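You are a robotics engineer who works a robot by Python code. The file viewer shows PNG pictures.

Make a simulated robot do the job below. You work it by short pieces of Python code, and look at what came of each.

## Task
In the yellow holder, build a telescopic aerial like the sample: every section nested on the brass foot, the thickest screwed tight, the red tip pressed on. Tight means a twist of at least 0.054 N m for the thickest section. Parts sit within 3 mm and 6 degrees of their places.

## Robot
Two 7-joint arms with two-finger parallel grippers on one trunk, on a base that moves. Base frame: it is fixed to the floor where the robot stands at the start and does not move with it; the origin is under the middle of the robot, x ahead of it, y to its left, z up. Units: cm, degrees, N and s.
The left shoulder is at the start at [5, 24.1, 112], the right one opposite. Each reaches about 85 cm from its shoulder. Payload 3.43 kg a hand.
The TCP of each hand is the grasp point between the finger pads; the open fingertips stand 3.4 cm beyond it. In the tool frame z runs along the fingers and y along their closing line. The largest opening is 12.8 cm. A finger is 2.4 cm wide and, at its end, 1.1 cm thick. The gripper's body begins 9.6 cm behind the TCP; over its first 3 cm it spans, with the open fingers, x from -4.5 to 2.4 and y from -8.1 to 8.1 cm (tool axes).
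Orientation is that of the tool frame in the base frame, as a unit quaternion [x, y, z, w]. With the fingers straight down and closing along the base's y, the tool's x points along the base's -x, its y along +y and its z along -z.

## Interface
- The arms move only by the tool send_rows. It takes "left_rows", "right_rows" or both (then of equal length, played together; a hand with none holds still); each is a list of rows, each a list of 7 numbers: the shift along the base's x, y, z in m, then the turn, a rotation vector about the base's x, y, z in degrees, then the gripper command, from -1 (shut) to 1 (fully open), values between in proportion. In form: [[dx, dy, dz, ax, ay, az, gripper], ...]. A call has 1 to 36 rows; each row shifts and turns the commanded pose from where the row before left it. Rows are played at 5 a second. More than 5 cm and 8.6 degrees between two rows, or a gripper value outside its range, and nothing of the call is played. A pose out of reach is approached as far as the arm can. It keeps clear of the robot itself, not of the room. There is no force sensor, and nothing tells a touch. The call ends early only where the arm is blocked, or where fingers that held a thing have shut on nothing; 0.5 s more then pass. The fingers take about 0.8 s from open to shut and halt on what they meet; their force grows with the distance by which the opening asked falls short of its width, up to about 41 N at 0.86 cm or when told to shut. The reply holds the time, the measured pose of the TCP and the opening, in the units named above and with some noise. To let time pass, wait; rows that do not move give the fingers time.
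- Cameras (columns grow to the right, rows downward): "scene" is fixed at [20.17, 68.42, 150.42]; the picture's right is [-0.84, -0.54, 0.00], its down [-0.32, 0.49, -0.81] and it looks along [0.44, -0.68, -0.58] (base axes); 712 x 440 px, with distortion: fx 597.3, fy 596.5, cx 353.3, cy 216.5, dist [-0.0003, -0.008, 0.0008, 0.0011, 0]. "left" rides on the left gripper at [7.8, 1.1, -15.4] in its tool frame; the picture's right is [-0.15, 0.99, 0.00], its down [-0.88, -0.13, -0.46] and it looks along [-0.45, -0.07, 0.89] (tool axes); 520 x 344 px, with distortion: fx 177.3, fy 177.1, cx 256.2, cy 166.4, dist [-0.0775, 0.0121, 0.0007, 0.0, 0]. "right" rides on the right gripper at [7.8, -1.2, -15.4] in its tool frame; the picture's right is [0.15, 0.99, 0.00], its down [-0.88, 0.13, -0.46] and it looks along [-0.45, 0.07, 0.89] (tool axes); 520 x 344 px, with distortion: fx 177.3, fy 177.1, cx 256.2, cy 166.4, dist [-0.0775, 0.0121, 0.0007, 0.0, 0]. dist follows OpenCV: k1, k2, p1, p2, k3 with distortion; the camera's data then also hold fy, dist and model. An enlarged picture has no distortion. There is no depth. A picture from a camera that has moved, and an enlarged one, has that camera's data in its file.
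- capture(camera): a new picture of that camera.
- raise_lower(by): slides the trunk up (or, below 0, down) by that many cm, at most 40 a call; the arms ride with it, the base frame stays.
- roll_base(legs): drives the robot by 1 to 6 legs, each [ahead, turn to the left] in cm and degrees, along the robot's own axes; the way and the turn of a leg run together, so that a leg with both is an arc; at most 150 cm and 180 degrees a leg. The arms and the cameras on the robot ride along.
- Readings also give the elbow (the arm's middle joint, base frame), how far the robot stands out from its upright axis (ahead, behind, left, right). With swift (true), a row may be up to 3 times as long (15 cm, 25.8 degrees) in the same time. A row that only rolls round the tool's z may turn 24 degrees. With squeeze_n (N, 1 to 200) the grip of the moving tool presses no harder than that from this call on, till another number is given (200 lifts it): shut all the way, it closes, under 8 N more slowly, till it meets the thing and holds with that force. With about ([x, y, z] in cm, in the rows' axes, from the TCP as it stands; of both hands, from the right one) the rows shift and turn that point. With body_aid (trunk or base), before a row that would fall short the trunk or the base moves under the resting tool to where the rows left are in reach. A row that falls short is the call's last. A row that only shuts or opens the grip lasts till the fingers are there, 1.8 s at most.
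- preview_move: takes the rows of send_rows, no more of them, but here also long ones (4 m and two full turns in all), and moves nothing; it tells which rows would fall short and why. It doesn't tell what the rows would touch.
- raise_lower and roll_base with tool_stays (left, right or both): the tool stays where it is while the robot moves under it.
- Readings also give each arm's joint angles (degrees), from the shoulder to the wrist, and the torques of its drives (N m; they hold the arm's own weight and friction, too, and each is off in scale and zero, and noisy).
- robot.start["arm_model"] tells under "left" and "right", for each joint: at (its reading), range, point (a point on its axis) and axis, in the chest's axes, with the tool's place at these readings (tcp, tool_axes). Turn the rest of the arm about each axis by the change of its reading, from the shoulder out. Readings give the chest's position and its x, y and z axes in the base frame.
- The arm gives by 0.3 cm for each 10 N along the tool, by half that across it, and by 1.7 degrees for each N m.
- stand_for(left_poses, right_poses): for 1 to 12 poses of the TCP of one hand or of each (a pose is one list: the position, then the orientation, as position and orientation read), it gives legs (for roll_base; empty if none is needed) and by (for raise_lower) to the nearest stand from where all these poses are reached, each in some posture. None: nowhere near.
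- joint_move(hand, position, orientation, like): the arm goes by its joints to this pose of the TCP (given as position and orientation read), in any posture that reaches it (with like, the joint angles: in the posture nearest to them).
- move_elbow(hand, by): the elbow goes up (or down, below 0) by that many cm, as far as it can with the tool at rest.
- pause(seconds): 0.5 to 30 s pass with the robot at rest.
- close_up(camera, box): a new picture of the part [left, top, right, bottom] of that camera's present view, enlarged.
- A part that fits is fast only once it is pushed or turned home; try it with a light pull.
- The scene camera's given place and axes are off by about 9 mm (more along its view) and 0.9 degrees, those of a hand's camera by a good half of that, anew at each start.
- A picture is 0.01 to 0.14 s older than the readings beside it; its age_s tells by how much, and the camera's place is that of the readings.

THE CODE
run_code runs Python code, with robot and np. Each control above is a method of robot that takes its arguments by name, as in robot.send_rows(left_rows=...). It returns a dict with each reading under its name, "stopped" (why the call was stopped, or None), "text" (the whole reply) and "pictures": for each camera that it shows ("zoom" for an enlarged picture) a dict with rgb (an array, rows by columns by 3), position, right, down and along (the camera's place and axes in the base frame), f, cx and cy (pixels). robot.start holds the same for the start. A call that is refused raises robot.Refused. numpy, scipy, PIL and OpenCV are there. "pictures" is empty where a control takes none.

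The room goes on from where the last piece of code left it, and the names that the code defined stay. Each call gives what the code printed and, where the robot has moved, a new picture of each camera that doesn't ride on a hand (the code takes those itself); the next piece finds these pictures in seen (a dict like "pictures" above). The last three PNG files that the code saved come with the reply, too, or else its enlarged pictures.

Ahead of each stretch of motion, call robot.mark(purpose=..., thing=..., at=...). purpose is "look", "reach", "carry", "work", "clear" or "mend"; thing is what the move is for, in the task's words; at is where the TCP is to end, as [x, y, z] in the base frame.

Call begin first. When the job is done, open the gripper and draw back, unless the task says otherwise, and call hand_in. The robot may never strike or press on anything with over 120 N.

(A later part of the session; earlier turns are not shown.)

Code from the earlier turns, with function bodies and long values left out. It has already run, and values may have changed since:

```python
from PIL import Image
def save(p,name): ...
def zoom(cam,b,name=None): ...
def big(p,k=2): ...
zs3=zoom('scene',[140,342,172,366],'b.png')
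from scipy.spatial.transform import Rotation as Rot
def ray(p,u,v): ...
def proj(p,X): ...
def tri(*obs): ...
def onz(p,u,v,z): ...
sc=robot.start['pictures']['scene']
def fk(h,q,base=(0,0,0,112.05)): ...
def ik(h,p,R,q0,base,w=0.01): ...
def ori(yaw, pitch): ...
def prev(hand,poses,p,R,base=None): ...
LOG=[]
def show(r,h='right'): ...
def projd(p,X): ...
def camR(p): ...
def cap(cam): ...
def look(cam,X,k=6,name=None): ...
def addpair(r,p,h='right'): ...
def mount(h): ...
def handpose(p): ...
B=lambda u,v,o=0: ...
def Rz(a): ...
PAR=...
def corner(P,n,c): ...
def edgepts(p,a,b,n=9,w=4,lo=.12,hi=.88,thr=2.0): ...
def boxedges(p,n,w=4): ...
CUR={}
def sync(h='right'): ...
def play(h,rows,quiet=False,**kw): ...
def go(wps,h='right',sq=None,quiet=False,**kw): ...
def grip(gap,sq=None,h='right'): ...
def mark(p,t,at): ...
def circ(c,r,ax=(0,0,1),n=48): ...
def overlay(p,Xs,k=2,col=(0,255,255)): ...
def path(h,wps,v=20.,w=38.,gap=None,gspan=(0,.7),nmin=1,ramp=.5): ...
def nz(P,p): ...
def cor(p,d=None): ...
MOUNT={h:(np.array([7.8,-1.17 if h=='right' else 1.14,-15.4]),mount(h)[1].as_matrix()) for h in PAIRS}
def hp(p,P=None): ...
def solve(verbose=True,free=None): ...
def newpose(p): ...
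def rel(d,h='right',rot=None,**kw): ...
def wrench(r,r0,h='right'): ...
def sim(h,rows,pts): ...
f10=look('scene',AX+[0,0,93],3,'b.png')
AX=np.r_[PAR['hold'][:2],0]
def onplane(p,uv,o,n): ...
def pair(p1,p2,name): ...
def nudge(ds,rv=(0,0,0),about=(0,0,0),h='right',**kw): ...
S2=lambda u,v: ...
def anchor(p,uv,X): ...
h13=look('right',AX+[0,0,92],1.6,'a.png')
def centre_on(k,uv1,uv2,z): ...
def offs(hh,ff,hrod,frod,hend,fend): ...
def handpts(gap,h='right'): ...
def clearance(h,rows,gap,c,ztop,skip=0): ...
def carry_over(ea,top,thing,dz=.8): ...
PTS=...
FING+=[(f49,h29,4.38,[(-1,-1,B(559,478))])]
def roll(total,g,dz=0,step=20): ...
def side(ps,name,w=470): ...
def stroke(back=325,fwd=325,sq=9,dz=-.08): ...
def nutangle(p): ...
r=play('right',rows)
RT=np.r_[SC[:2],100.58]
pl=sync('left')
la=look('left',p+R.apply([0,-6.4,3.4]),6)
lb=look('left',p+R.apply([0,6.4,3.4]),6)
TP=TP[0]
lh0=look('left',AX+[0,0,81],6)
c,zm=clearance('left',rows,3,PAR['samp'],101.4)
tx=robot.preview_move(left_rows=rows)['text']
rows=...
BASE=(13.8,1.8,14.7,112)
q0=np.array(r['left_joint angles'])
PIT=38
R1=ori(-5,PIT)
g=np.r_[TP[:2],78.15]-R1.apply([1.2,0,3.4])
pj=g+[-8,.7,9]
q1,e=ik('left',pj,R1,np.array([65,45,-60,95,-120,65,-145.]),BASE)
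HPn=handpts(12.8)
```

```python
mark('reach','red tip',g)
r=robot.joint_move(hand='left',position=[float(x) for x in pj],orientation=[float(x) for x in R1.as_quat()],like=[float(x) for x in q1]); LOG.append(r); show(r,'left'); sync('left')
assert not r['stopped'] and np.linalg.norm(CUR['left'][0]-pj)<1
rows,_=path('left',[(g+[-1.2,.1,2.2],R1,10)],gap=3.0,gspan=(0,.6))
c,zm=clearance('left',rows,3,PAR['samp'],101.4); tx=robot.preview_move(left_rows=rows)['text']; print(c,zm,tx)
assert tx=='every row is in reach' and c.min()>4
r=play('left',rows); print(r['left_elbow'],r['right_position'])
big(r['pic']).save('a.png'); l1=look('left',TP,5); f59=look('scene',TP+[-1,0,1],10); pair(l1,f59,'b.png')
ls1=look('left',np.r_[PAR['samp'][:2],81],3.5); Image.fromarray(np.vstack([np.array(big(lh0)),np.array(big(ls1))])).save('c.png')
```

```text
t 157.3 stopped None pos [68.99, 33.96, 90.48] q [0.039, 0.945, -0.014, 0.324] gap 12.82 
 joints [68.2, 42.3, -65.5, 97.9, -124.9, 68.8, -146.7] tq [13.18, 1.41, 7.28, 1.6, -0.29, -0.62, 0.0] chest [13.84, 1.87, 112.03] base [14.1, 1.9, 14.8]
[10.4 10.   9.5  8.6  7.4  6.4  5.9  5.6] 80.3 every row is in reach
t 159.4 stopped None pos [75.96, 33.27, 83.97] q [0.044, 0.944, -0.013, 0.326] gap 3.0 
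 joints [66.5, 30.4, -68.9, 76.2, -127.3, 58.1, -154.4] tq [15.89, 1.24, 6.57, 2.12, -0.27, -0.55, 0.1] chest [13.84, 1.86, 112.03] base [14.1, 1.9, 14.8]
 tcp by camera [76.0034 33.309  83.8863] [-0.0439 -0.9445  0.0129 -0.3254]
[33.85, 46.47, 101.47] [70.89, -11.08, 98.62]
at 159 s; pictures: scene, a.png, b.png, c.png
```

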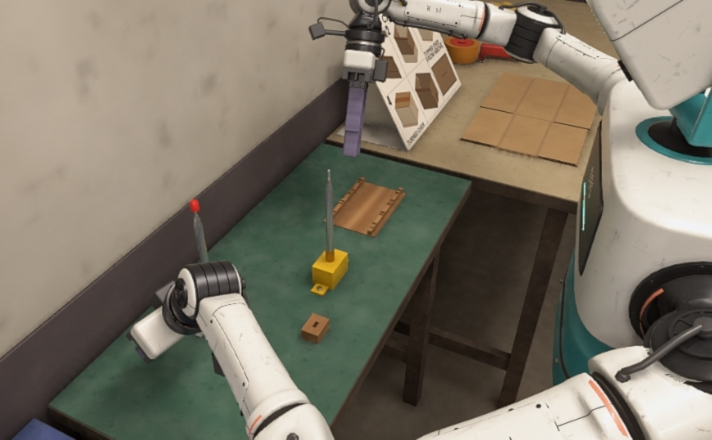

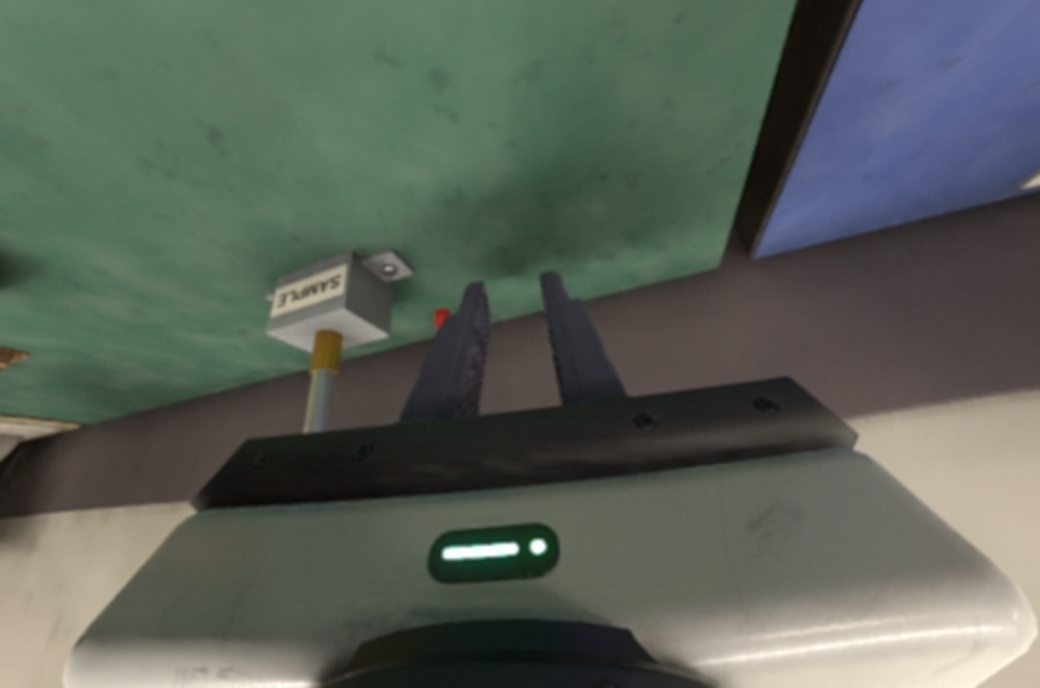

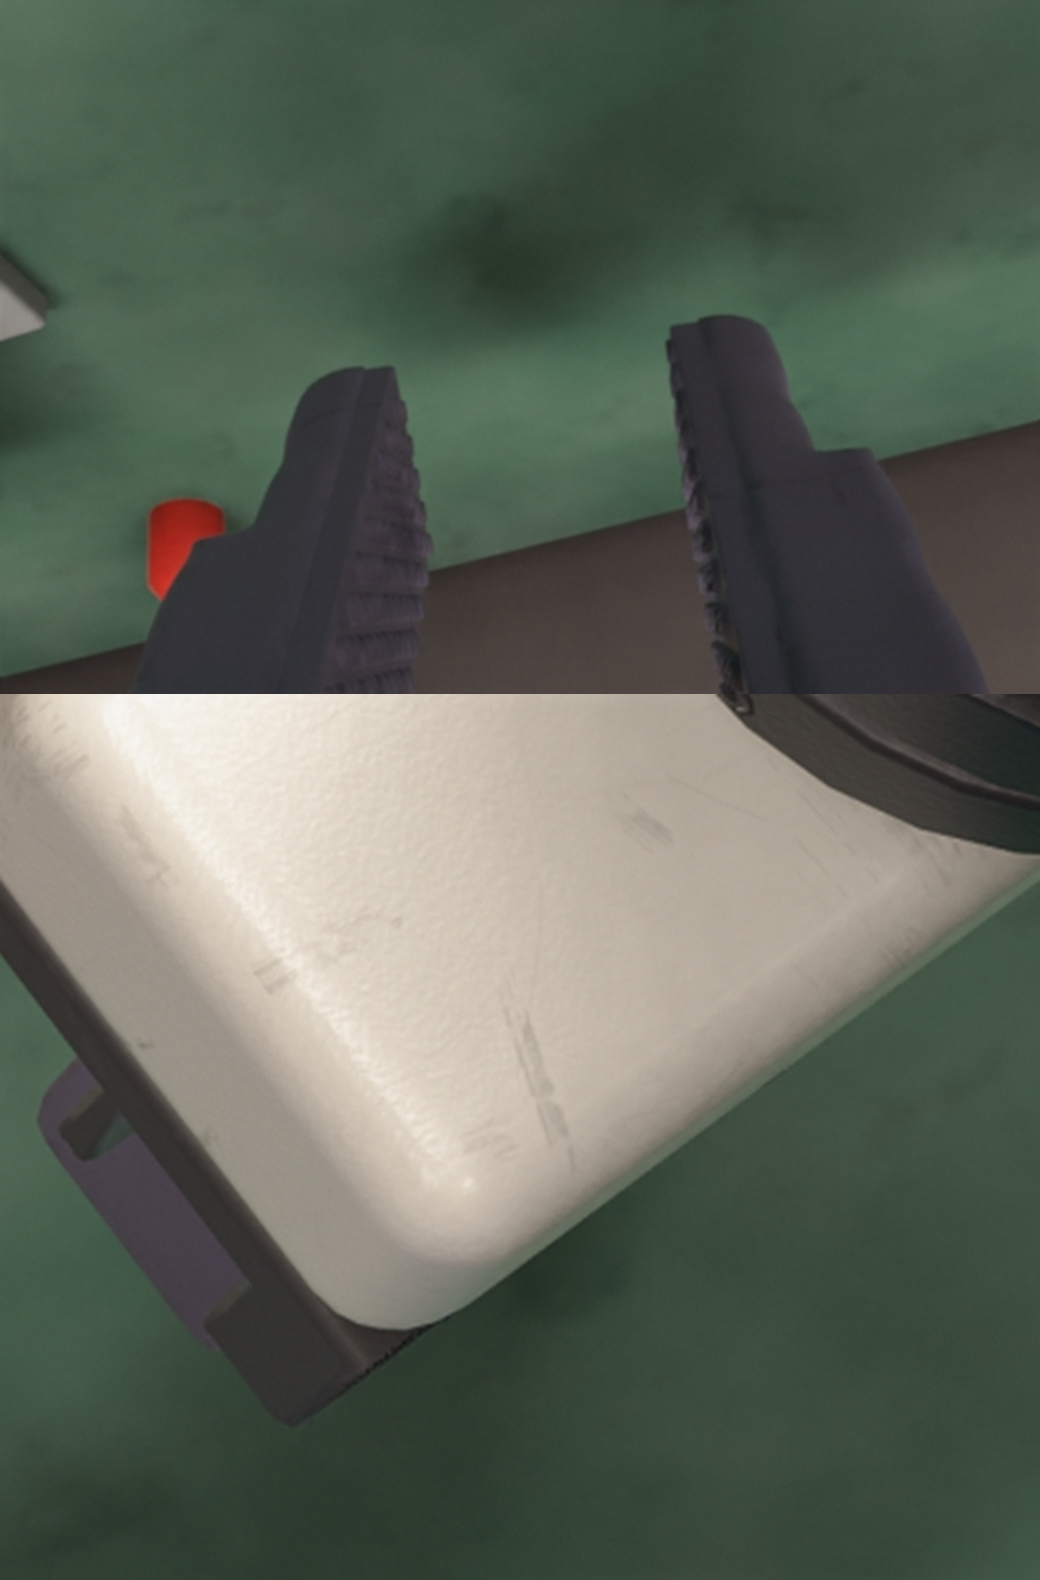

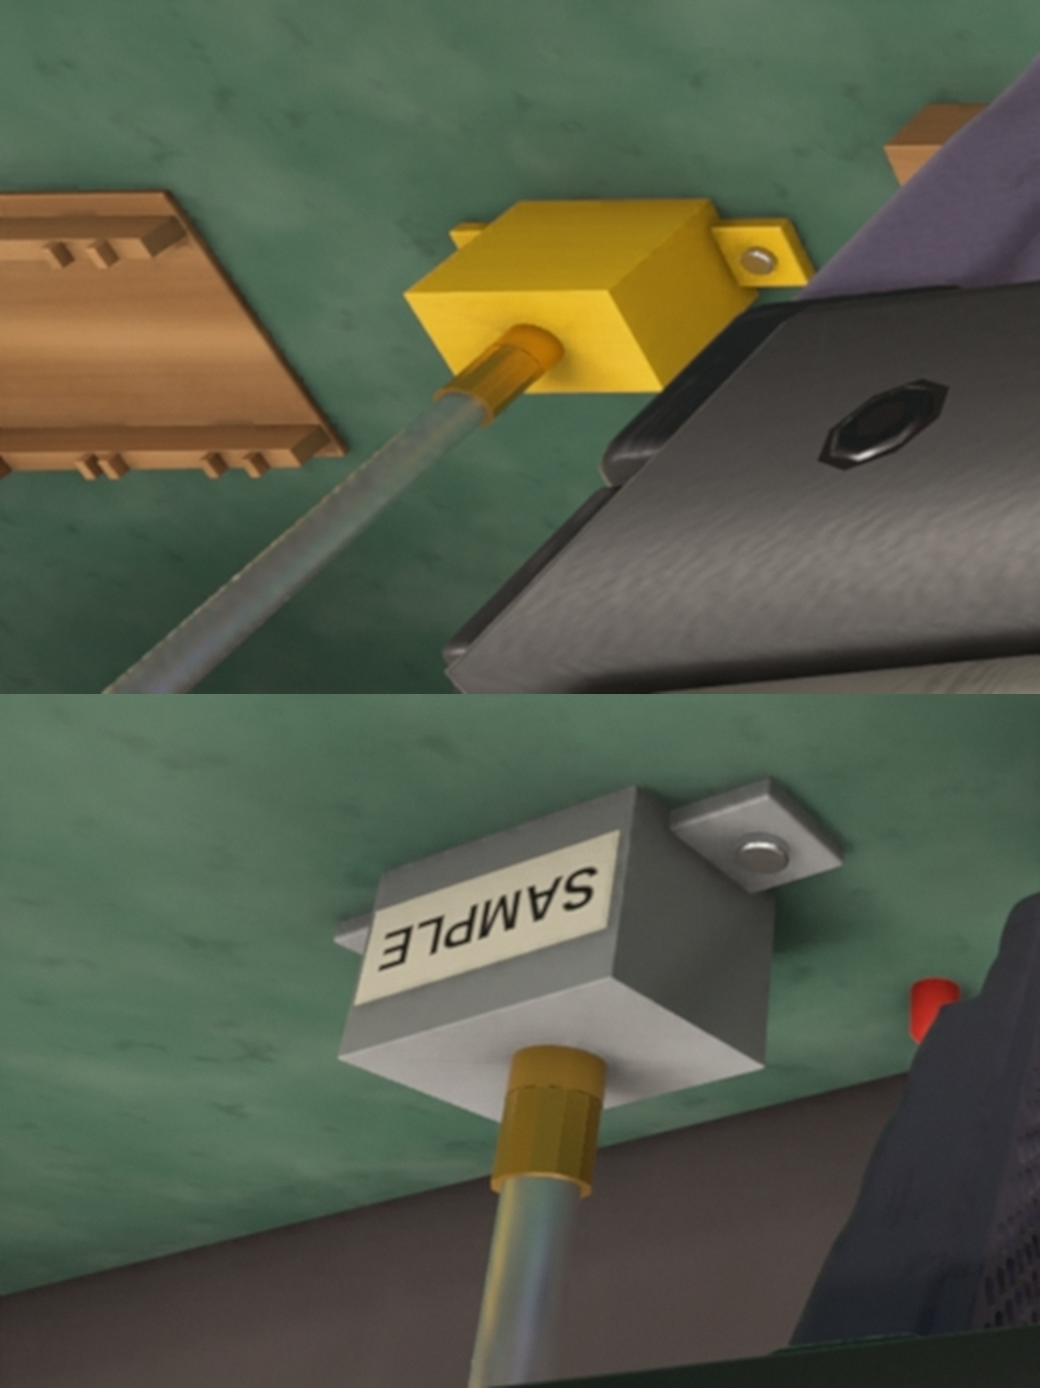

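```python
PAR['left']=np.zeros(6); newpose(lh0); newpose(ls1)
MOUNT['left']=(np.array([7.8,1.15,-15.4]),mount('left')[1].as_matrix()); print(mount('left')[0],mount('right')[0])
PTS+=[(lh0,'hold',[None,B(403,293),B(609,290),None,B(520,201),B(707,198)]),(ls1,'samp',[None,B(338,1059,694),B(611,976,694),B(765,1067,694),B(382,873,694),B(637,785,694)])]
FING+=[(la,la,12.8,[(1,-1,B(513,199)),(-1,-1,B(579,409))]),(lb,lb,12.8,[(1,1,B(526,888,694)),(-1,1,B(525,1113,694))]),(l1,l1,3.0,[(1,-1,B(394,366)),(1,1,B(670,326))])]
solve(free=['left',newpose(lh0),newpose(ls1)])
print('old place projects to',proj(cor(l1),np.array([TP,np.r_[TP[:2],77.92]]))*2+.5)
a,b=onz(cor(l1),*B(150,517),77.92),onz(cor(l1),*B(224,511),77.92); print(a,b,np.linalg.norm(a-b))
TN=(a+b)/2
pr=cap('right'); big(pr).save('a.png'); print(projd(cor(pr),TN),projd(cor(pr),TP),projd(cor(sc),TN))
l2=look('left',TN+[0,0,.7],12,'b.png'); f60=look('scene',TN,4,'c.png')
```

```text
[  7.7274   1.167  -15.3674] [  7.7621  -1.1663 -15.4025]
pt left 67 hold 0.7; pt left 69 samp 0.5; fing left 67 0.65; fing left 67 0.98; fing left 69 0.56; 
left [-0.097  0.571 -0.258  0.135 -0.172  0.022] +- [0.052 0.073 0.031 0.202 0.13  0.089]
nleft67 [ 0.009 -0.026  0.006  0.049  0.027  0.041] +- [0.068 0.068 0.069 0.095 0.087 0.092]
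nleft69 [ 0.025 -0.06  -0.057  0.059 -0.02   0.026] +- [0.044 0.042 0.063 0.095 0.087 0.094]
old place projects to [[532.462  320.5182]
 [521.8408 226.5751]]
[83.4199 25.9035 77.92  ] [83.6683 27.0547 77.92  ] 1.1777273221298394
[188.9231 -26.7842] [155.1664 -14.335 ] [165.3197 316.5738]
at 159 s; pictures: a.png, b.png, c.png
```

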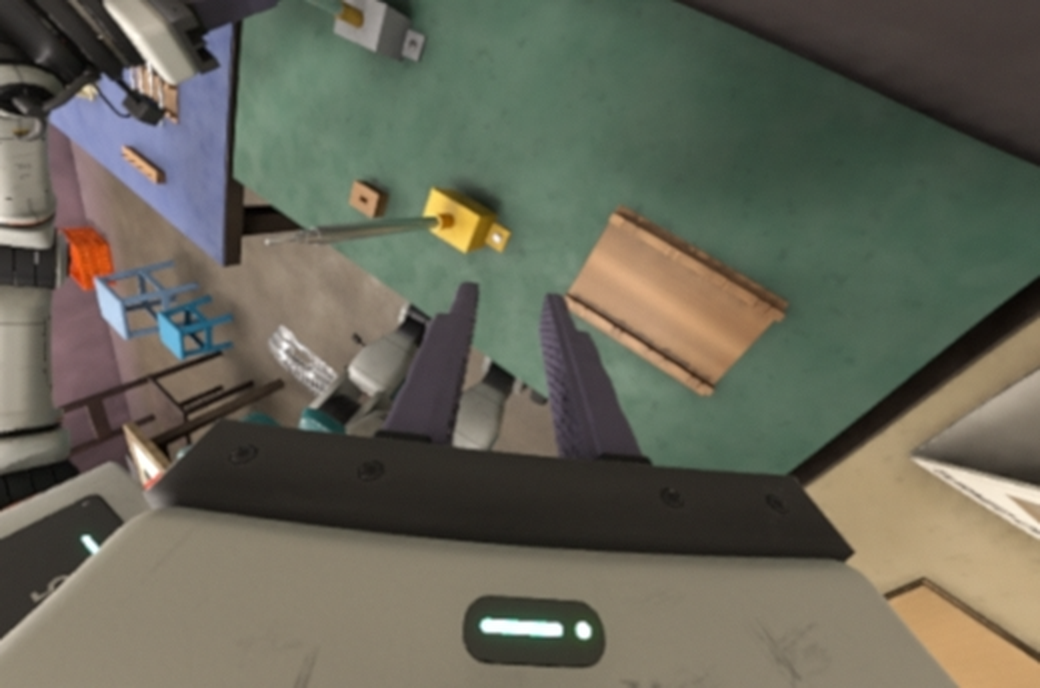

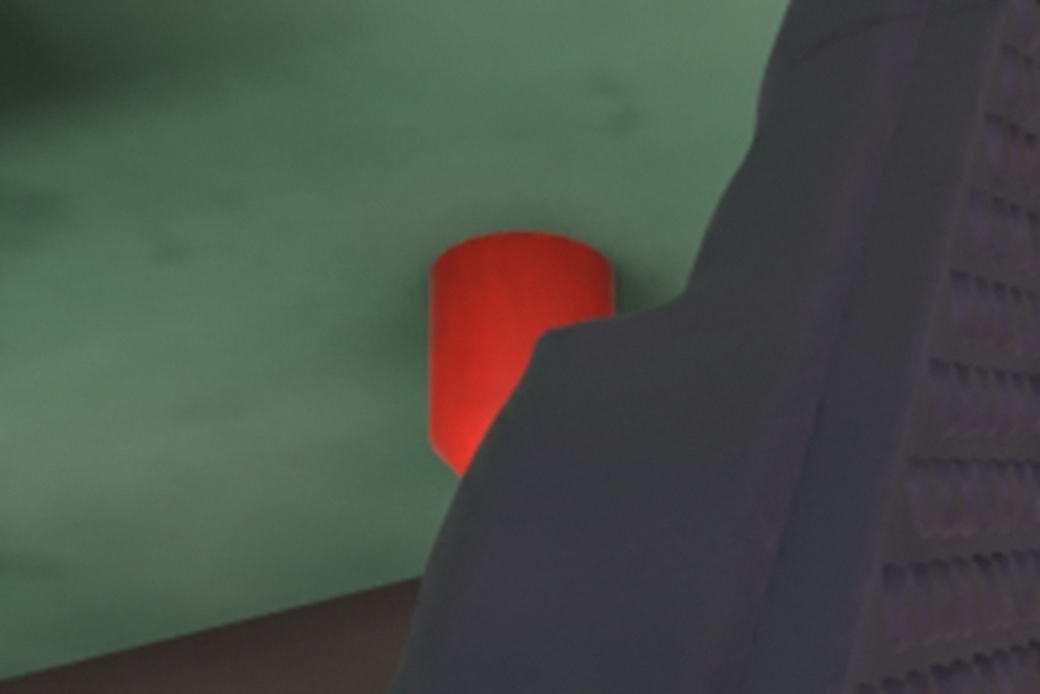

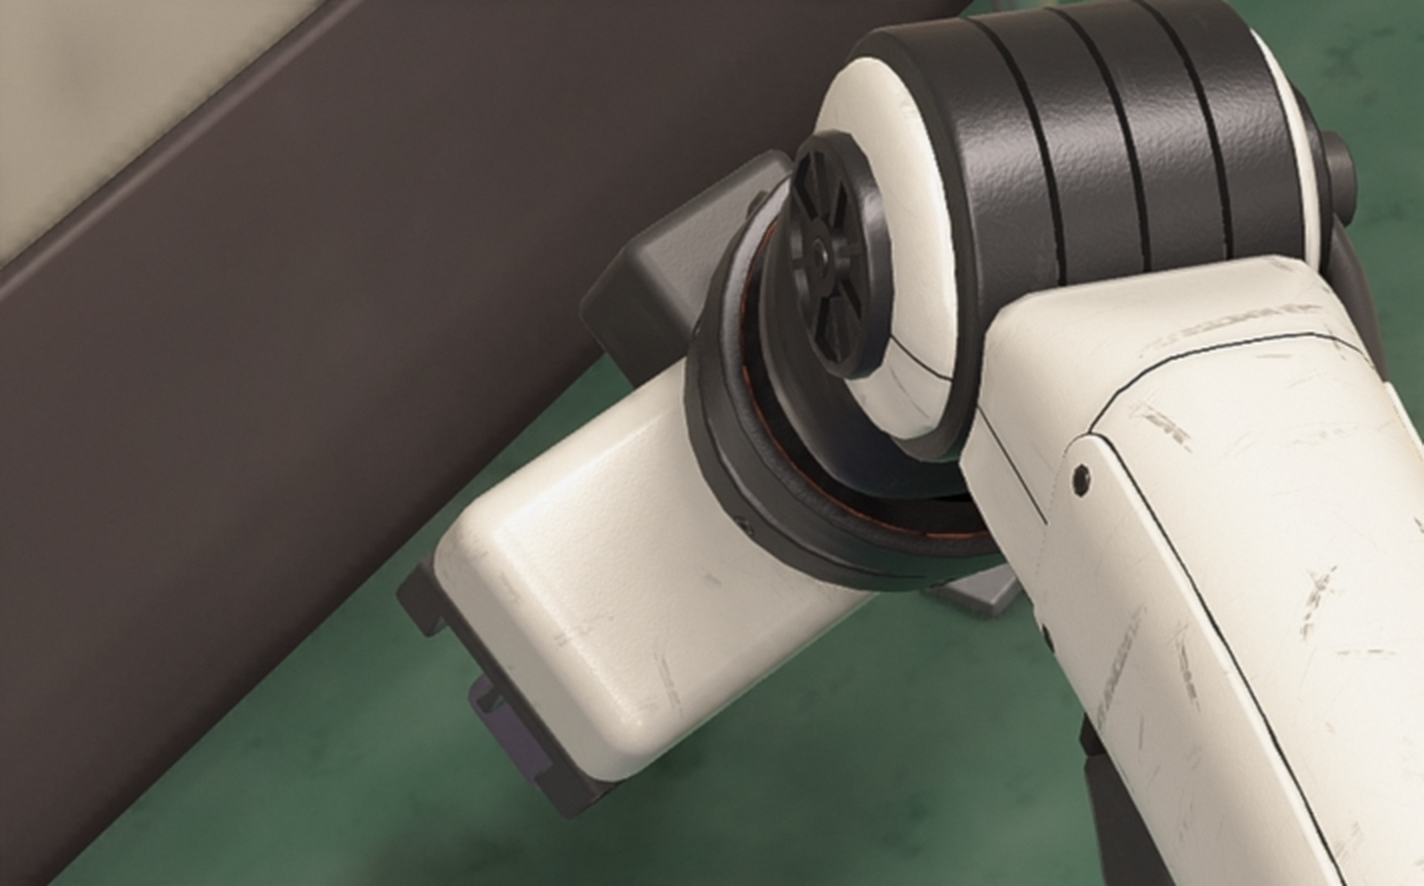

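```python
print('back edge',[onz(cor(l1),*B(*u),77.92) for u in ((0,677),(430,573),(1039,421))])
def plane(p,u1,u2):
    o,d1=ray(cor(p),*u1); _,d2=ray(cor(p),*u2); n=np.cross(d1,d2); return n,n@o
n1,c1=plane(f10,B(0,292),B(350,0)); n2,c2=plane(h13,B(0,196),B(700,252))
for y in (20,26.5,33): print('wall band',y,np.linalg.solve([[n1[0],n1[2]],[n2[0],n2[2]]],[c1-n1[1]*y,c2-n2[1]*y]))
import itertools as it
def handpts2(gap):
    P=[(x,s*(gap/2+y),z) for x in(-1.2,1.2) for s in(-1,1) for y,z in((0,3.4),(1.2,3.4),(1.8,0),(2.2,-5),(2.2,-9.6))]
    P+=list(it.product((-2.6,0,2.6),np.linspace(-8.2,8.2,17),(-9.6,-12.5,-16)))+list(it.product((-5,),np.linspace(-3,3,5),(-10,-16)))+list(it.product((6,10.5),(-1.5,3.5),(-14,-19)))+list(it.product((-4.5,4.5),(-4.5,4.5),(-20,-28)))
    return np.array(P,float)
ql=np.array(r['left_joint angles'])
for yaw,pit in ((-30,50),(-35,45),(-35,50),(-40,45),(-25,55)):
    Rr=ori(yaw,pit); gg=np.r_[TN[:2],78.15]-Rr.apply([1.2,0,3.4]); H=gg+Rr.apply(handpts2(2.6)); q,e=ik('left',gg,Rr,ql,BASE)
    print(yaw,pit,'sample',np.linalg.norm(H[:,:2]-PAR['samp'][:2],axis=1).min().round(1),'xmax',H[H[:,0].argmax()].round(1),'cam z',H[-16:-8,2].min().round(1),q.round(0),round(e,2),prev('left',[(gg+[-1.5,1,2],Rr),(gg,Rr)],*CUR['left'])[:100])
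```

```text
back edge [array([88.0494, 20.9209, 77.92  ]), array([87.0411, 29.5563, 77.92  ]), array([85.6719, 39.9683, 77.92  ])]
wall band 20 [89.2932 89.933 ]
wall band 26.5 [88.4236 89.9207]
wall band 33 [87.554  89.9084]
-30 50 sample 4.2 xmax [86.1 27.9 80. ] cam z 82.2 [  87.   22. -117.   64.  -90.   12. -172.] 3.49 left hand would fall short: row 1, 2 (row 1: joint 7 at its end (1 is at the shoulder); short by 2.7
-35 45 sample 4.0 xmax [86.4 27.6 79.8] cam z 83.9 [  89.   21. -119.   66.  -90.   16. -172.] 5.82 left hand would fall short: row 1, 2 (row 1: joint 7 at its end (1 is at the shoulder); short by 3.9
-35 50 sample 4.5 xmax [86.2 27.6 80. ] cam z 82.2 [  89.   22. -121.   67.  -90.    9. -172.] 5.35 left hand would fall short: row 1, 2 (row 1: joint 7 at its end (1 is at the shoulder); short by 3.6
-40 45 sample 4.6 xmax [86.5 27.3 79.8] cam z 83.9 [  91.   21. -124.   68.  -90.   12. -172.] 7.61 left hand would fall short: row 1, 2 (row 1: joint 7 at its end (1 is at the shoulder); short by 4.0
-25 55 sample 3.9 xmax [85.8 28.2 80.1] cam z 80.5 [  84.   23. -115.   62.  -90.    8. -172.] 1.13 every row is in reach
at 159 s; pictures: scene
```

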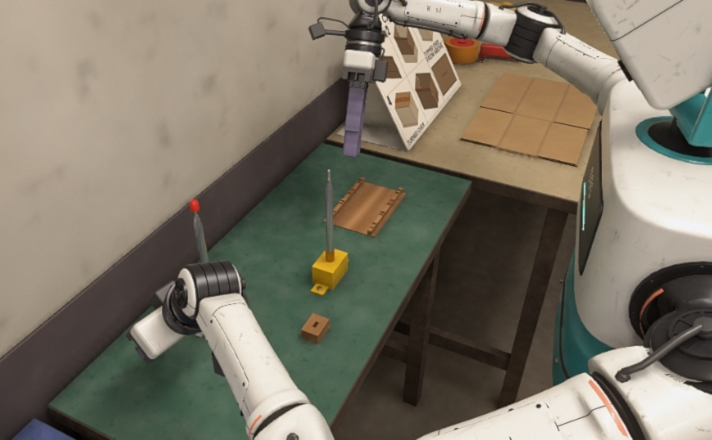

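```python
def after(leg):
    a,t=leg; h=np.radians(BASE[2]+t/2); return (BASE[0]+a*np.cos(h),BASE[1]+a*np.sin(h),BASE[2]+t,112)
def boxdist(H):
    L=(H-np.r_[PAR['samp'][:2],77.92])@Rz(7.4); return np.linalg.norm(np.maximum(np.abs(L)-[2,3,4],0),axis=1).min()
def fingerpts(gap): return np.array([(x,s*(gap/2+np.interp(z,[-9.6,-.6,-.4,3.4],[2.2,1.9,1.3,1.15])),z) for x in(-1.2,1.2) for s in(-1,1) for z in np.arange(-9.6,3.5,.5)])
for leg in ((8,0),(10,0),(12,0),(8,-10),(10,-10)):
  for yaw,pit in ((-32,44),(-36,42),(-40,40)):
    Rr=ori(yaw,pit); gg=np.r_[TN[:2],78.15]-Rr.apply([1.2,0,3.4]); H=gg+Rr.apply(handpts2(2.6)); q,e=ik('left',gg,Rr,ql,after(leg))
    print(leg,yaw,pit,'pole',np.linalg.norm(H[:,:2]-PAR['samp'][:2],axis=1).min().round(1),'box',boxdist(gg+Rr.apply(fingerpts(2.6))).round(1),q.round(0),round(e,2),fk('left',q,after(leg))[2][3].round(0))
print(r['stands out'])
pl0=robot.start['pictures']; 
print('wheel',[onz(cor(pl),207,50,z).round(0) for z in (0,10,20)],'leg',[onz(cor(pl),190,85,z).round(0) for z in (10,30,50)])
print('knee',tri((cor(pl),190,72),(cor(LOG[1]['pic']),157,20)))
```

```text
(8, 0) -32 44 pole 3.3 box 0.6 [  91.   28. -118.   78.  -90.   19. -172.] 0.89 [ 44.  48. 112.]
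(8, 0) -36 42 pole 3.5 box 0.9 [  93.   27. -121.   79.  -90.   19. -172.] 2.55 [ 44.  48. 113.]
(8, 0) -40 40 pole 3.6 box 1.1 [  95.   26. -123.   81.  -90.   20. -172.] 4.16 [ 45.  47. 113.]
(10, 0) -32 44 pole 3.3 box 0.6 [  88.   32. -113.   82.  -94.   22. -172.] 0.01 [ 45.  50. 110.]
(10, 0) -36 42 pole 3.5 box 0.9 [  94.   29. -121.   83.  -90.   19. -172.] 1.63 [ 46.  49. 113.]
(10, 0) -40 40 pole 3.6 box 1.1 [  96.   28. -124.   84.  -90.   19. -172.] 3.24 [ 46.  49. 114.]
(12, 0) -32 44 pole 3.3 box 0.6 [  72.   37.  -88.   88. -110.   37. -172.] 0.0 [ 44.  52. 104.]
(12, 0) -36 42 pole 3.5 box 0.9 [  95.   31. -122.   86.  -90.   19. -172.] 0.74 [ 47.  50. 113.]
(12, 0) -40 40 pole 3.6 box 1.1 [  97.   30. -125.   87.  -90.   19. -172.] 2.35 [ 47.  50. 114.]
(8, -10) -32 44 pole 3.3 box 0.6 [  76.   49.  -95.   88. -104.   31. -172.] 0.0 [ 44.  51. 107.]
(8, -10) -36 42 pole 3.5 box 0.9 [  98.   43. -126.   88.  -90.   17. -172.] 1.17 [ 47.  49. 114.]
(8, -10) -40 40 pole 3.6 box 1.1 [ 100.   41. -129.   89.  -90.   17. -172.] 2.75 [ 47.  49. 115.]
(10, -10) -32 44 pole 3.3 box 0.6 [  63.   51.  -77.   94. -113.   39. -172.] 0.0 [ 44.  52. 103.]
(10, -10) -36 42 pole 3.5 box 0.9 [  99.   45. -128.   92.  -90.   17. -172.] 0.37 [ 48.  50. 114.]
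(10, -10) -40 40 pole 3.6 box 1.1 [ 102.   43. -131.   92.  -90.   17. -172.] 1.94 [ 48.  50. 115.]
[71.8, 28.0, 45.4, 53.8]
wheel [array([10., 17.,  0.]), array([11., 19., 10.]), array([12., 22., 20.])] leg [array([30., 10., 10.]), array([29., 16., 30.]), array([27., 23., 50.])]
knee (array([23.6699,  1.7432, 24.4589]), [12.285, 12.285])
at 159 s; pictures: none, as the robot has not moved
```

```python
rz=lambda a:Rot.from_euler('z',a,degrees=True)
def check(rows,gap):
    s=sim('left',rows,np.vstack([handpts2(gap),fingerpts(gap)]))[:,3:].reshape(len(rows),-1,3)
    pole=np.hypot(np.linalg.norm(s[...,:2]-PAR['samp'][:2],axis=2),np.maximum(s[...,2]-101.3,0)).min(1)
    wall=(88.42-.134*(s[...,1]-26.5)-s[...,0]).min(1)
    print('pole',pole.round(1),'\nbox',np.round([boxdist(h) for h in s],1),'\nwall',wall.min().round(1),'zmin',s[...,2].min().round(2))
p,R=CUR['left']
for yaw,pit in ((-38,46),(-36,50)):
    RG=ori(yaw,pit)*rz(180); fw=Rz(yaw)@[1,0,0]; gg=np.r_[TN[:2],78.15]-RG.apply([-1.2,0,3.4]); pre=gg-fw*1.6+[0,0,2.0]
    wps=[(p+[.5,0,.6],ori(-8,40)*rz(-70)),(p+[2,-.7,1],ori(-20,44)*rz(-140)),(pre,RG)]
    rows,_=path('left',wps+[(gg,RG,4)],w=41,gap=2.6); print(yaw,pit,len(rows),robot.preview_move(left_rows=rows)['text']); check(rows,3)
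    print(ik('left',gg,RG,np.array([70,20,-70,50,-120,45,0.]),BASE))
```

```text
-38 46 26 every row is in reach
pole [6.7 6.4 6.1 6.1 6.5 6.6 6.4 6.3 6.5 7.  7.8 8.8 9.4 8.5 7.8 7.5 7.5 7.2 6.3 5.3 4.7 4.4 4.3 4.3 4.3 4.3] 
box [5.4 5.5 5.4 5.2 5.2 5.2 5.3 5.5 5.8 6.1 6.4 6.5 6.4 6.  5.5 5.  4.5 3.7 2.7 2.2 1.9 1.4 1.  0.9 0.8 0.8] 
wall 1.8 zmin 78.15
(array([ 65.9534,  11.3152, -54.3641,  35.7064, -96.0194,  51.2783, -47.0289]), np.float64(0.000629667323249789))
-36 50 26 every row is in reach
pole [6.7 6.4 6.1 6.1 6.5 6.6 6.3 6.3 6.5 7.  7.9 8.9 9.3 8.4 7.8 7.5 7.5 7.1 6.2 5.3 4.6 4.3 4.2 4.2 4.2 4.2] 
box [5.4 5.5 5.4 5.2 5.2 5.2 5.3 5.5 5.8 6.1 6.4 6.5 6.4 6.  5.4 5.  4.4 3.5 2.6 2.1 1.8 1.3 0.9 0.8 0.7 0.7] 
wall 1.9 zmin 78.15
(array([ 62.4541,  14.6798, -54.2896,  42.5255, -95.4709,  46.5586, -44.3663]), np.float64(0.0004611634115700368))
at 159 s; pictures: scene
```

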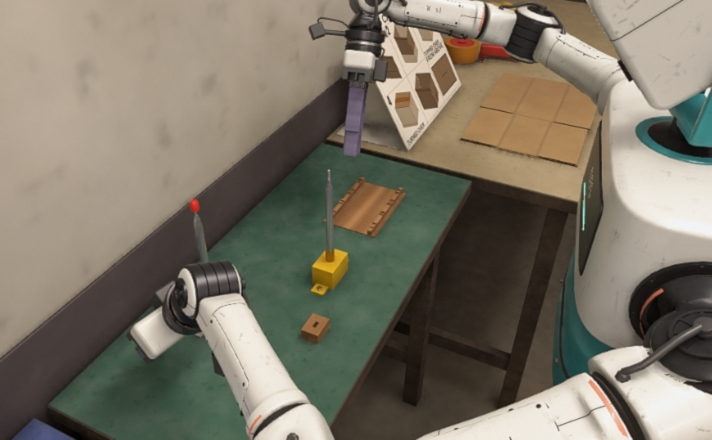

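```python
yaw,PIT=-40,47
RG=ori(yaw,PIT)*rz(180); fw=Rz(yaw)@[1,0,0]; gg=np.r_[TN[:2],78.15]-RG.apply([-1.2,0,3.4]); pre=gg-fw*1.2+[0,0,1.9]
wps=[(p+[.5,0,.6],ori(-8,40)*rz(-70)),(p+[2,-.7,1],ori(-21,44)*rz(-140)),(pre,RG)]
rows,_=path('left',wps,w=41,gap=2.6); tx=robot.preview_move(left_rows=rows+[[*map(float,(gg-pre)/100),0,0,0,0]])['text']; print(tx); assert tx=='every row is in reach'
mark('reach','red tip',gg); r=play('left',rows); print(r['left_elbow'],r['right_position'])
big(r['pic']).save('a.png'); l3=look('left',TN+[0,0,.7],5,'b.png'); ls2=look('left',np.r_[PAR['samp'][:2],81],3,'c.png')
```

```text
every row is in reach
t 164.1 stopped None pos [81.35, 28.34, 83.23] q [0.861, -0.315, 0.374, 0.138] gap 2.72 
 joints [60.3, 9.5, -31.3, 41.1, -114.4, 61.7, -49.6] tq [16.67, 0.17, 2.98, 5.47, 0.46, -0.58, 0.07] chest [13.84, 1.85, 112.02] base [14.1, 1.9, 14.8]
 tcp by camera [81.3817 28.3921 83.2009] [ 0.862  -0.3133  0.3741  0.1374]
[38.24, 37.19, 98.42] [70.89, -11.08, 98.62]
at 164 s; pictures: scene, a.png, b.png, c.png
```

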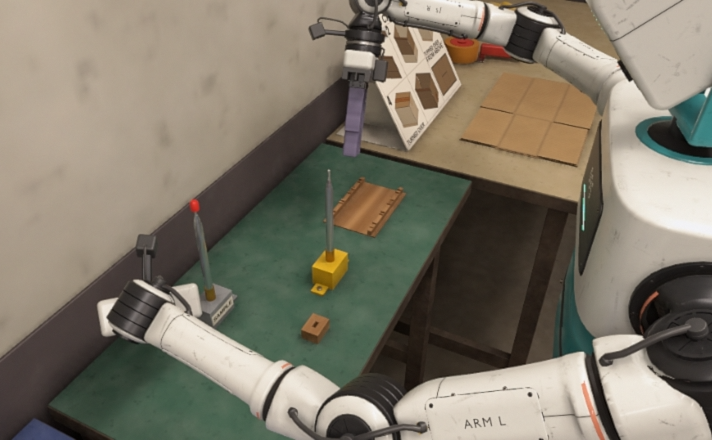

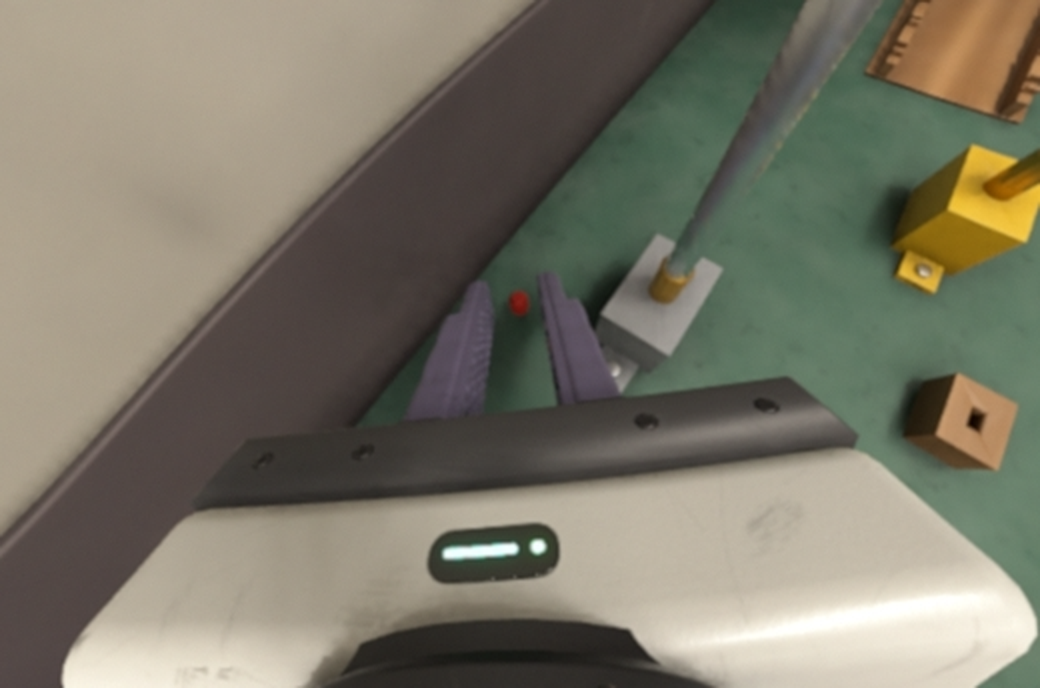

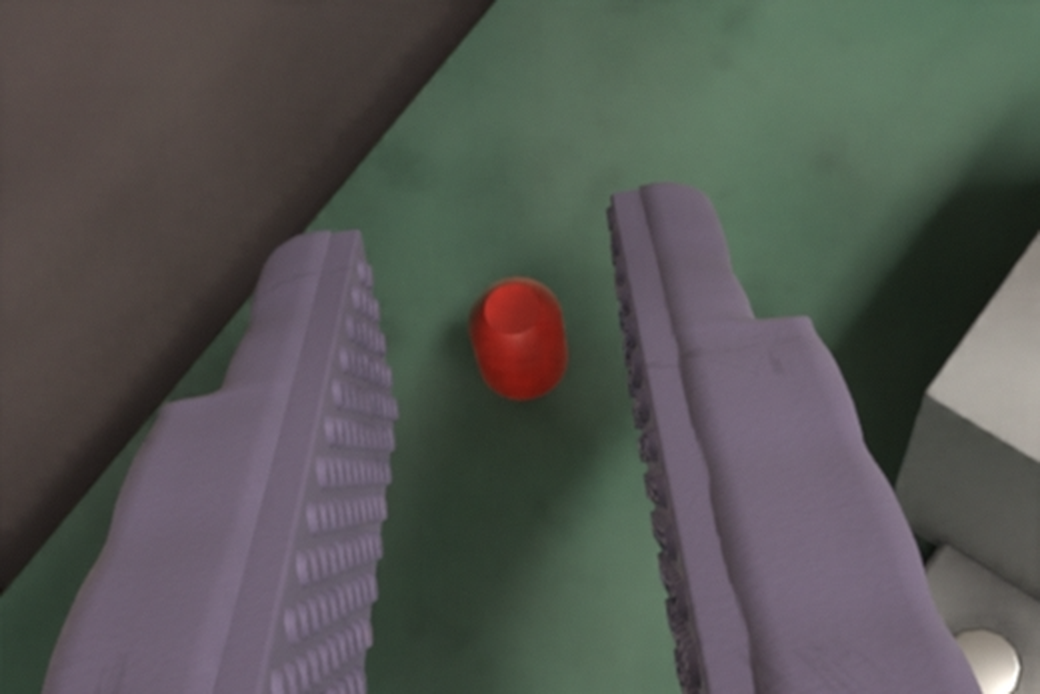

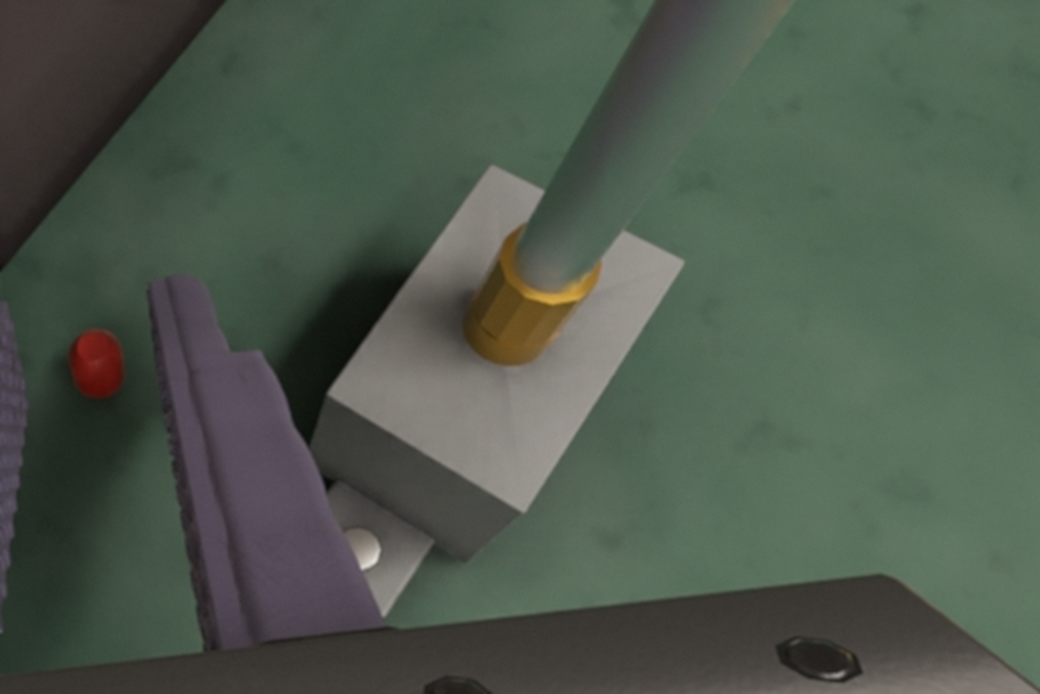

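```python
newpose(ls2)
PTS+=[(ls2,'samp',[B(492,165),B(685,261),B(524,513),B(328,394),None,B(468,561)])]; FING+=[(l3,l3,2.72,[(1,-1,B(360,231)),(1,1,B(611,195))])]
lh2=look('left',AX+[0,0,81],3.5,'a.png')
solve(free=['left',newpose(lh0),newpose(ls1),newpose(ls2)])
TIPH=1.47; T=PAR['T'][0]
tt_=onz(cor(l3),*B(512.5,306),T+TIPH); t,R=hp(l3); cor0=t+R@[-1.2,0,3.4]; print('tip',tt_,'corner',cor0,'y axis',R[:,1])
a,b=onz(cor(l2),*B(430,278),T),onz(cor(l2),*B(614,276),T); print((a+b)/2,np.linalg.norm(a-b))
def tipmodel(c,ax=(0,0,1)):
    ax=np.array(ax,float); return [circ(c,.55,ax),circ(c+ax*1.2,.55,ax),circ(c+ax*TIPH,.3,ax,24)]
Image.fromarray(overlay(look('left',tt_,10),tipmodel(tt_-[0,0,TIPH]))).save('b.png')
Image.fromarray(overlay(zs3,tipmodel(onz(cor(zs3),345,168,T+TIPH)-[0,0,TIPH]))).save('c.png')
```

```text
pt left 67 hold 0.7; pt left 69 samp 0.51; pt left 70 samp 0.51; fing left 67 0.8; fing left 67 0.98; fing left 69 0.53; fing left 70 0.52; 
left [-0.105  0.558 -0.265  0.108 -0.155  0.051] +- [0.048 0.069 0.03  0.191 0.122 0.085]
nleft67 [ 0.01  -0.024  0.005  0.044  0.027  0.037] +- [0.068 0.068 0.068 0.093 0.084 0.091]
nleft69 [ 0.026 -0.054 -0.056  0.056 -0.019  0.021] +- [0.044 0.041 0.063 0.095 0.087 0.093]
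nleft70 [-0.047  0.112 -0.019 -0.059 -0.033  0.034] +- [0.04  0.04  0.058 0.099 0.091 0.096]
tip [83.6818 26.4457 79.3932] corner [82.5854 27.4741 79.8974] y axis [-0.642  -0.7667  0.0017]
[83.6488 26.4383 77.9232] 1.1999052002863524
at 164 s; pictures: a.png, b.png, c.png
```

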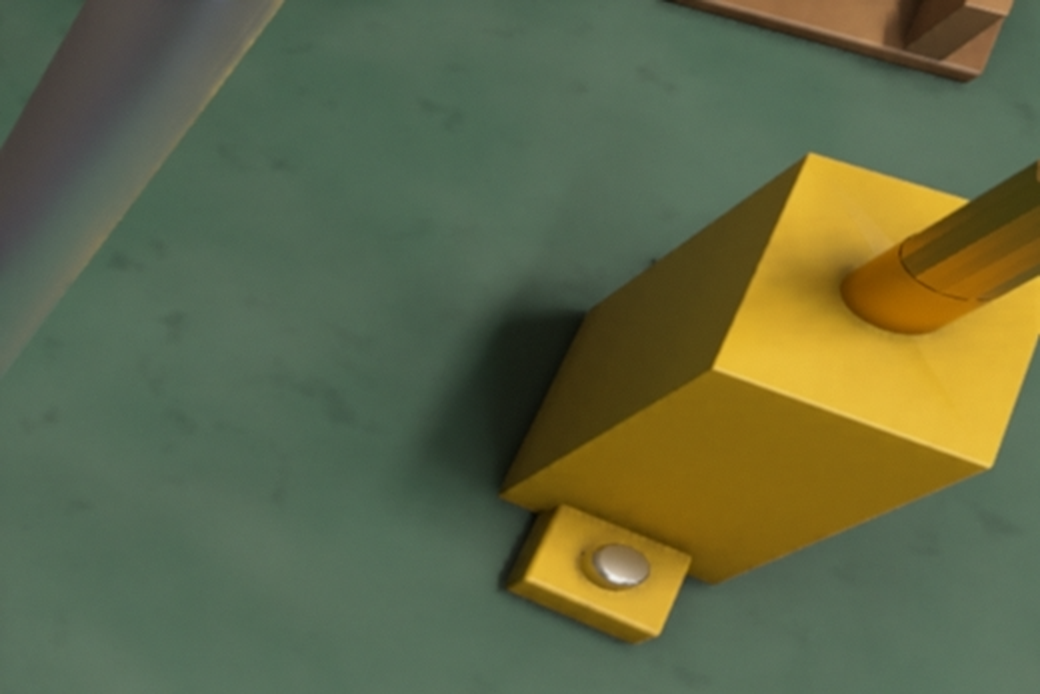

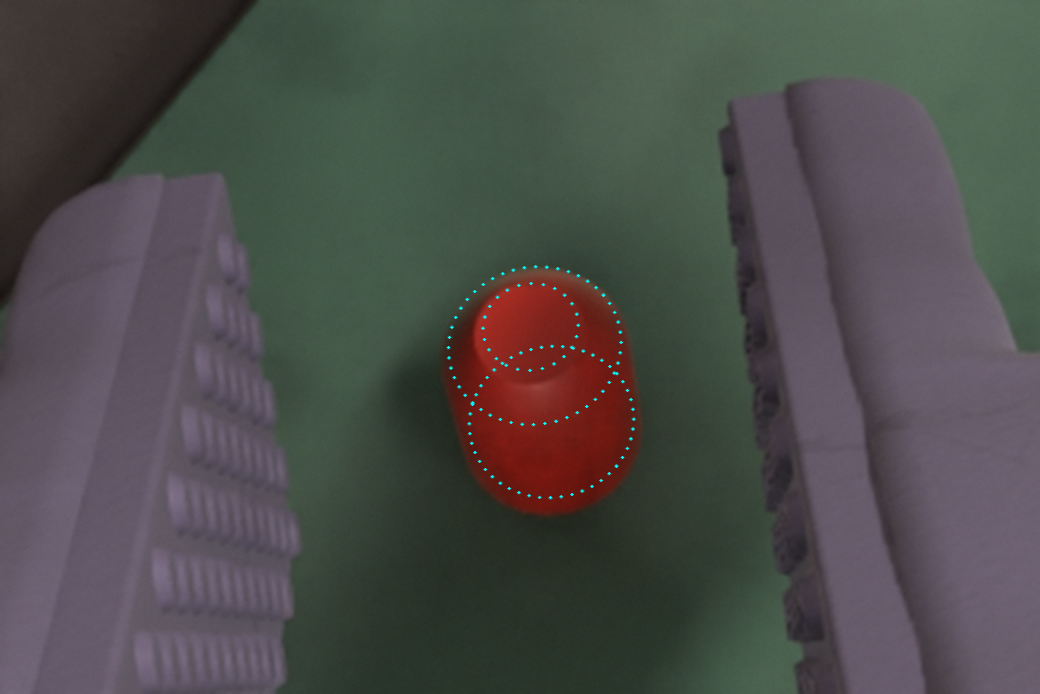

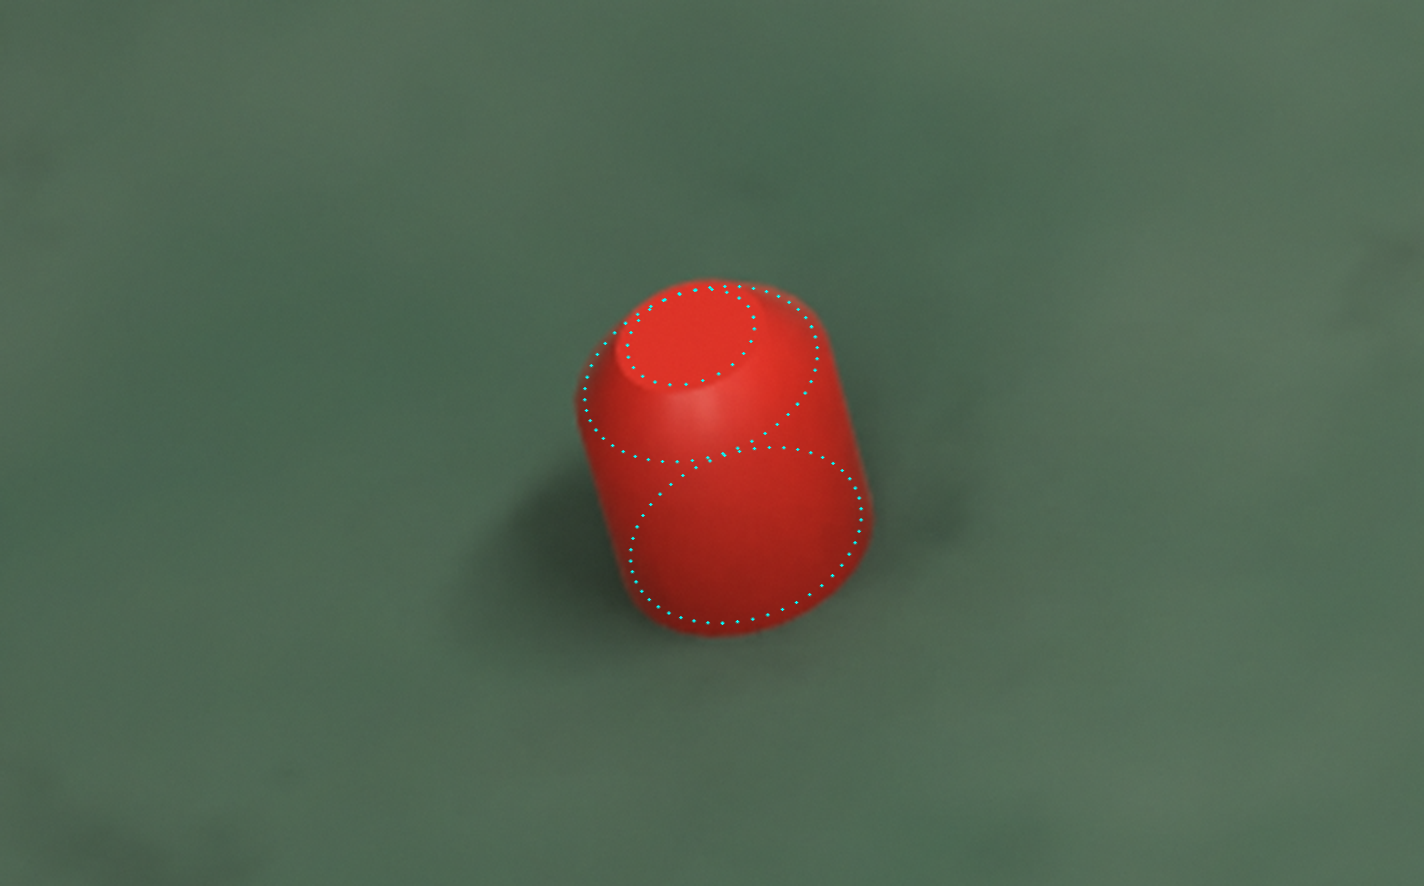

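```python
TIPH=1.5
def tipmodel(c,ax=(0,0,1),n=48):
    ax=np.array(ax,float); ax/=np.linalg.norm(ax); return [circ(c,.6,ax,n),circ(c+ax*1.2,.6,ax,n),circ(c+ax*TIPH,.35,ax,n//2)]
PTS+=[(lh2,'hold',[B(809,152),None,B(992,467),B(712,369),None,B(712,585),B(499,494)])]
solve(False,free=['left',newpose(lh0),newpose(ls1),newpose(ls2)])
tt_=onz(cor(l3),*B(512.5,307.5),T+TIPH); t,R=hp(l3); cor0=t+R@[-1.2,0,3.4]; d=np.r_[tt_[:2],78.13]-cor0; print(tt_,d)
r=nudge([d],h='left',v=3,ramp=.3)
l4=look('left',tt_,8,'a.png'); ls3=look('left',np.r_[PAR['samp'][:2],81],3,'b.png')
```

```text
[83.6598 26.4662 79.4232] [ 1.07   -1.0063 -1.7711]
t 165.5 stopped None pos [82.23, 27.34, 81.4] q [0.862, -0.314, 0.373, 0.136] gap 2.72 
 joints [62.1, 6.2, -31.4, 33.3, -113.6, 58.5, -53.9] tq [17.41, -0.07, 2.52, 5.65, 0.54, -0.51, 0.09] chest [13.85, 1.85, 112.02] base [14.1, 1.9, 14.8]
 tcp by camera [82.1853 27.3747 81.4453] [ 0.8615 -0.3146  0.3742  0.1372]
at 166 s; pictures: scene, a.png, b.png
```

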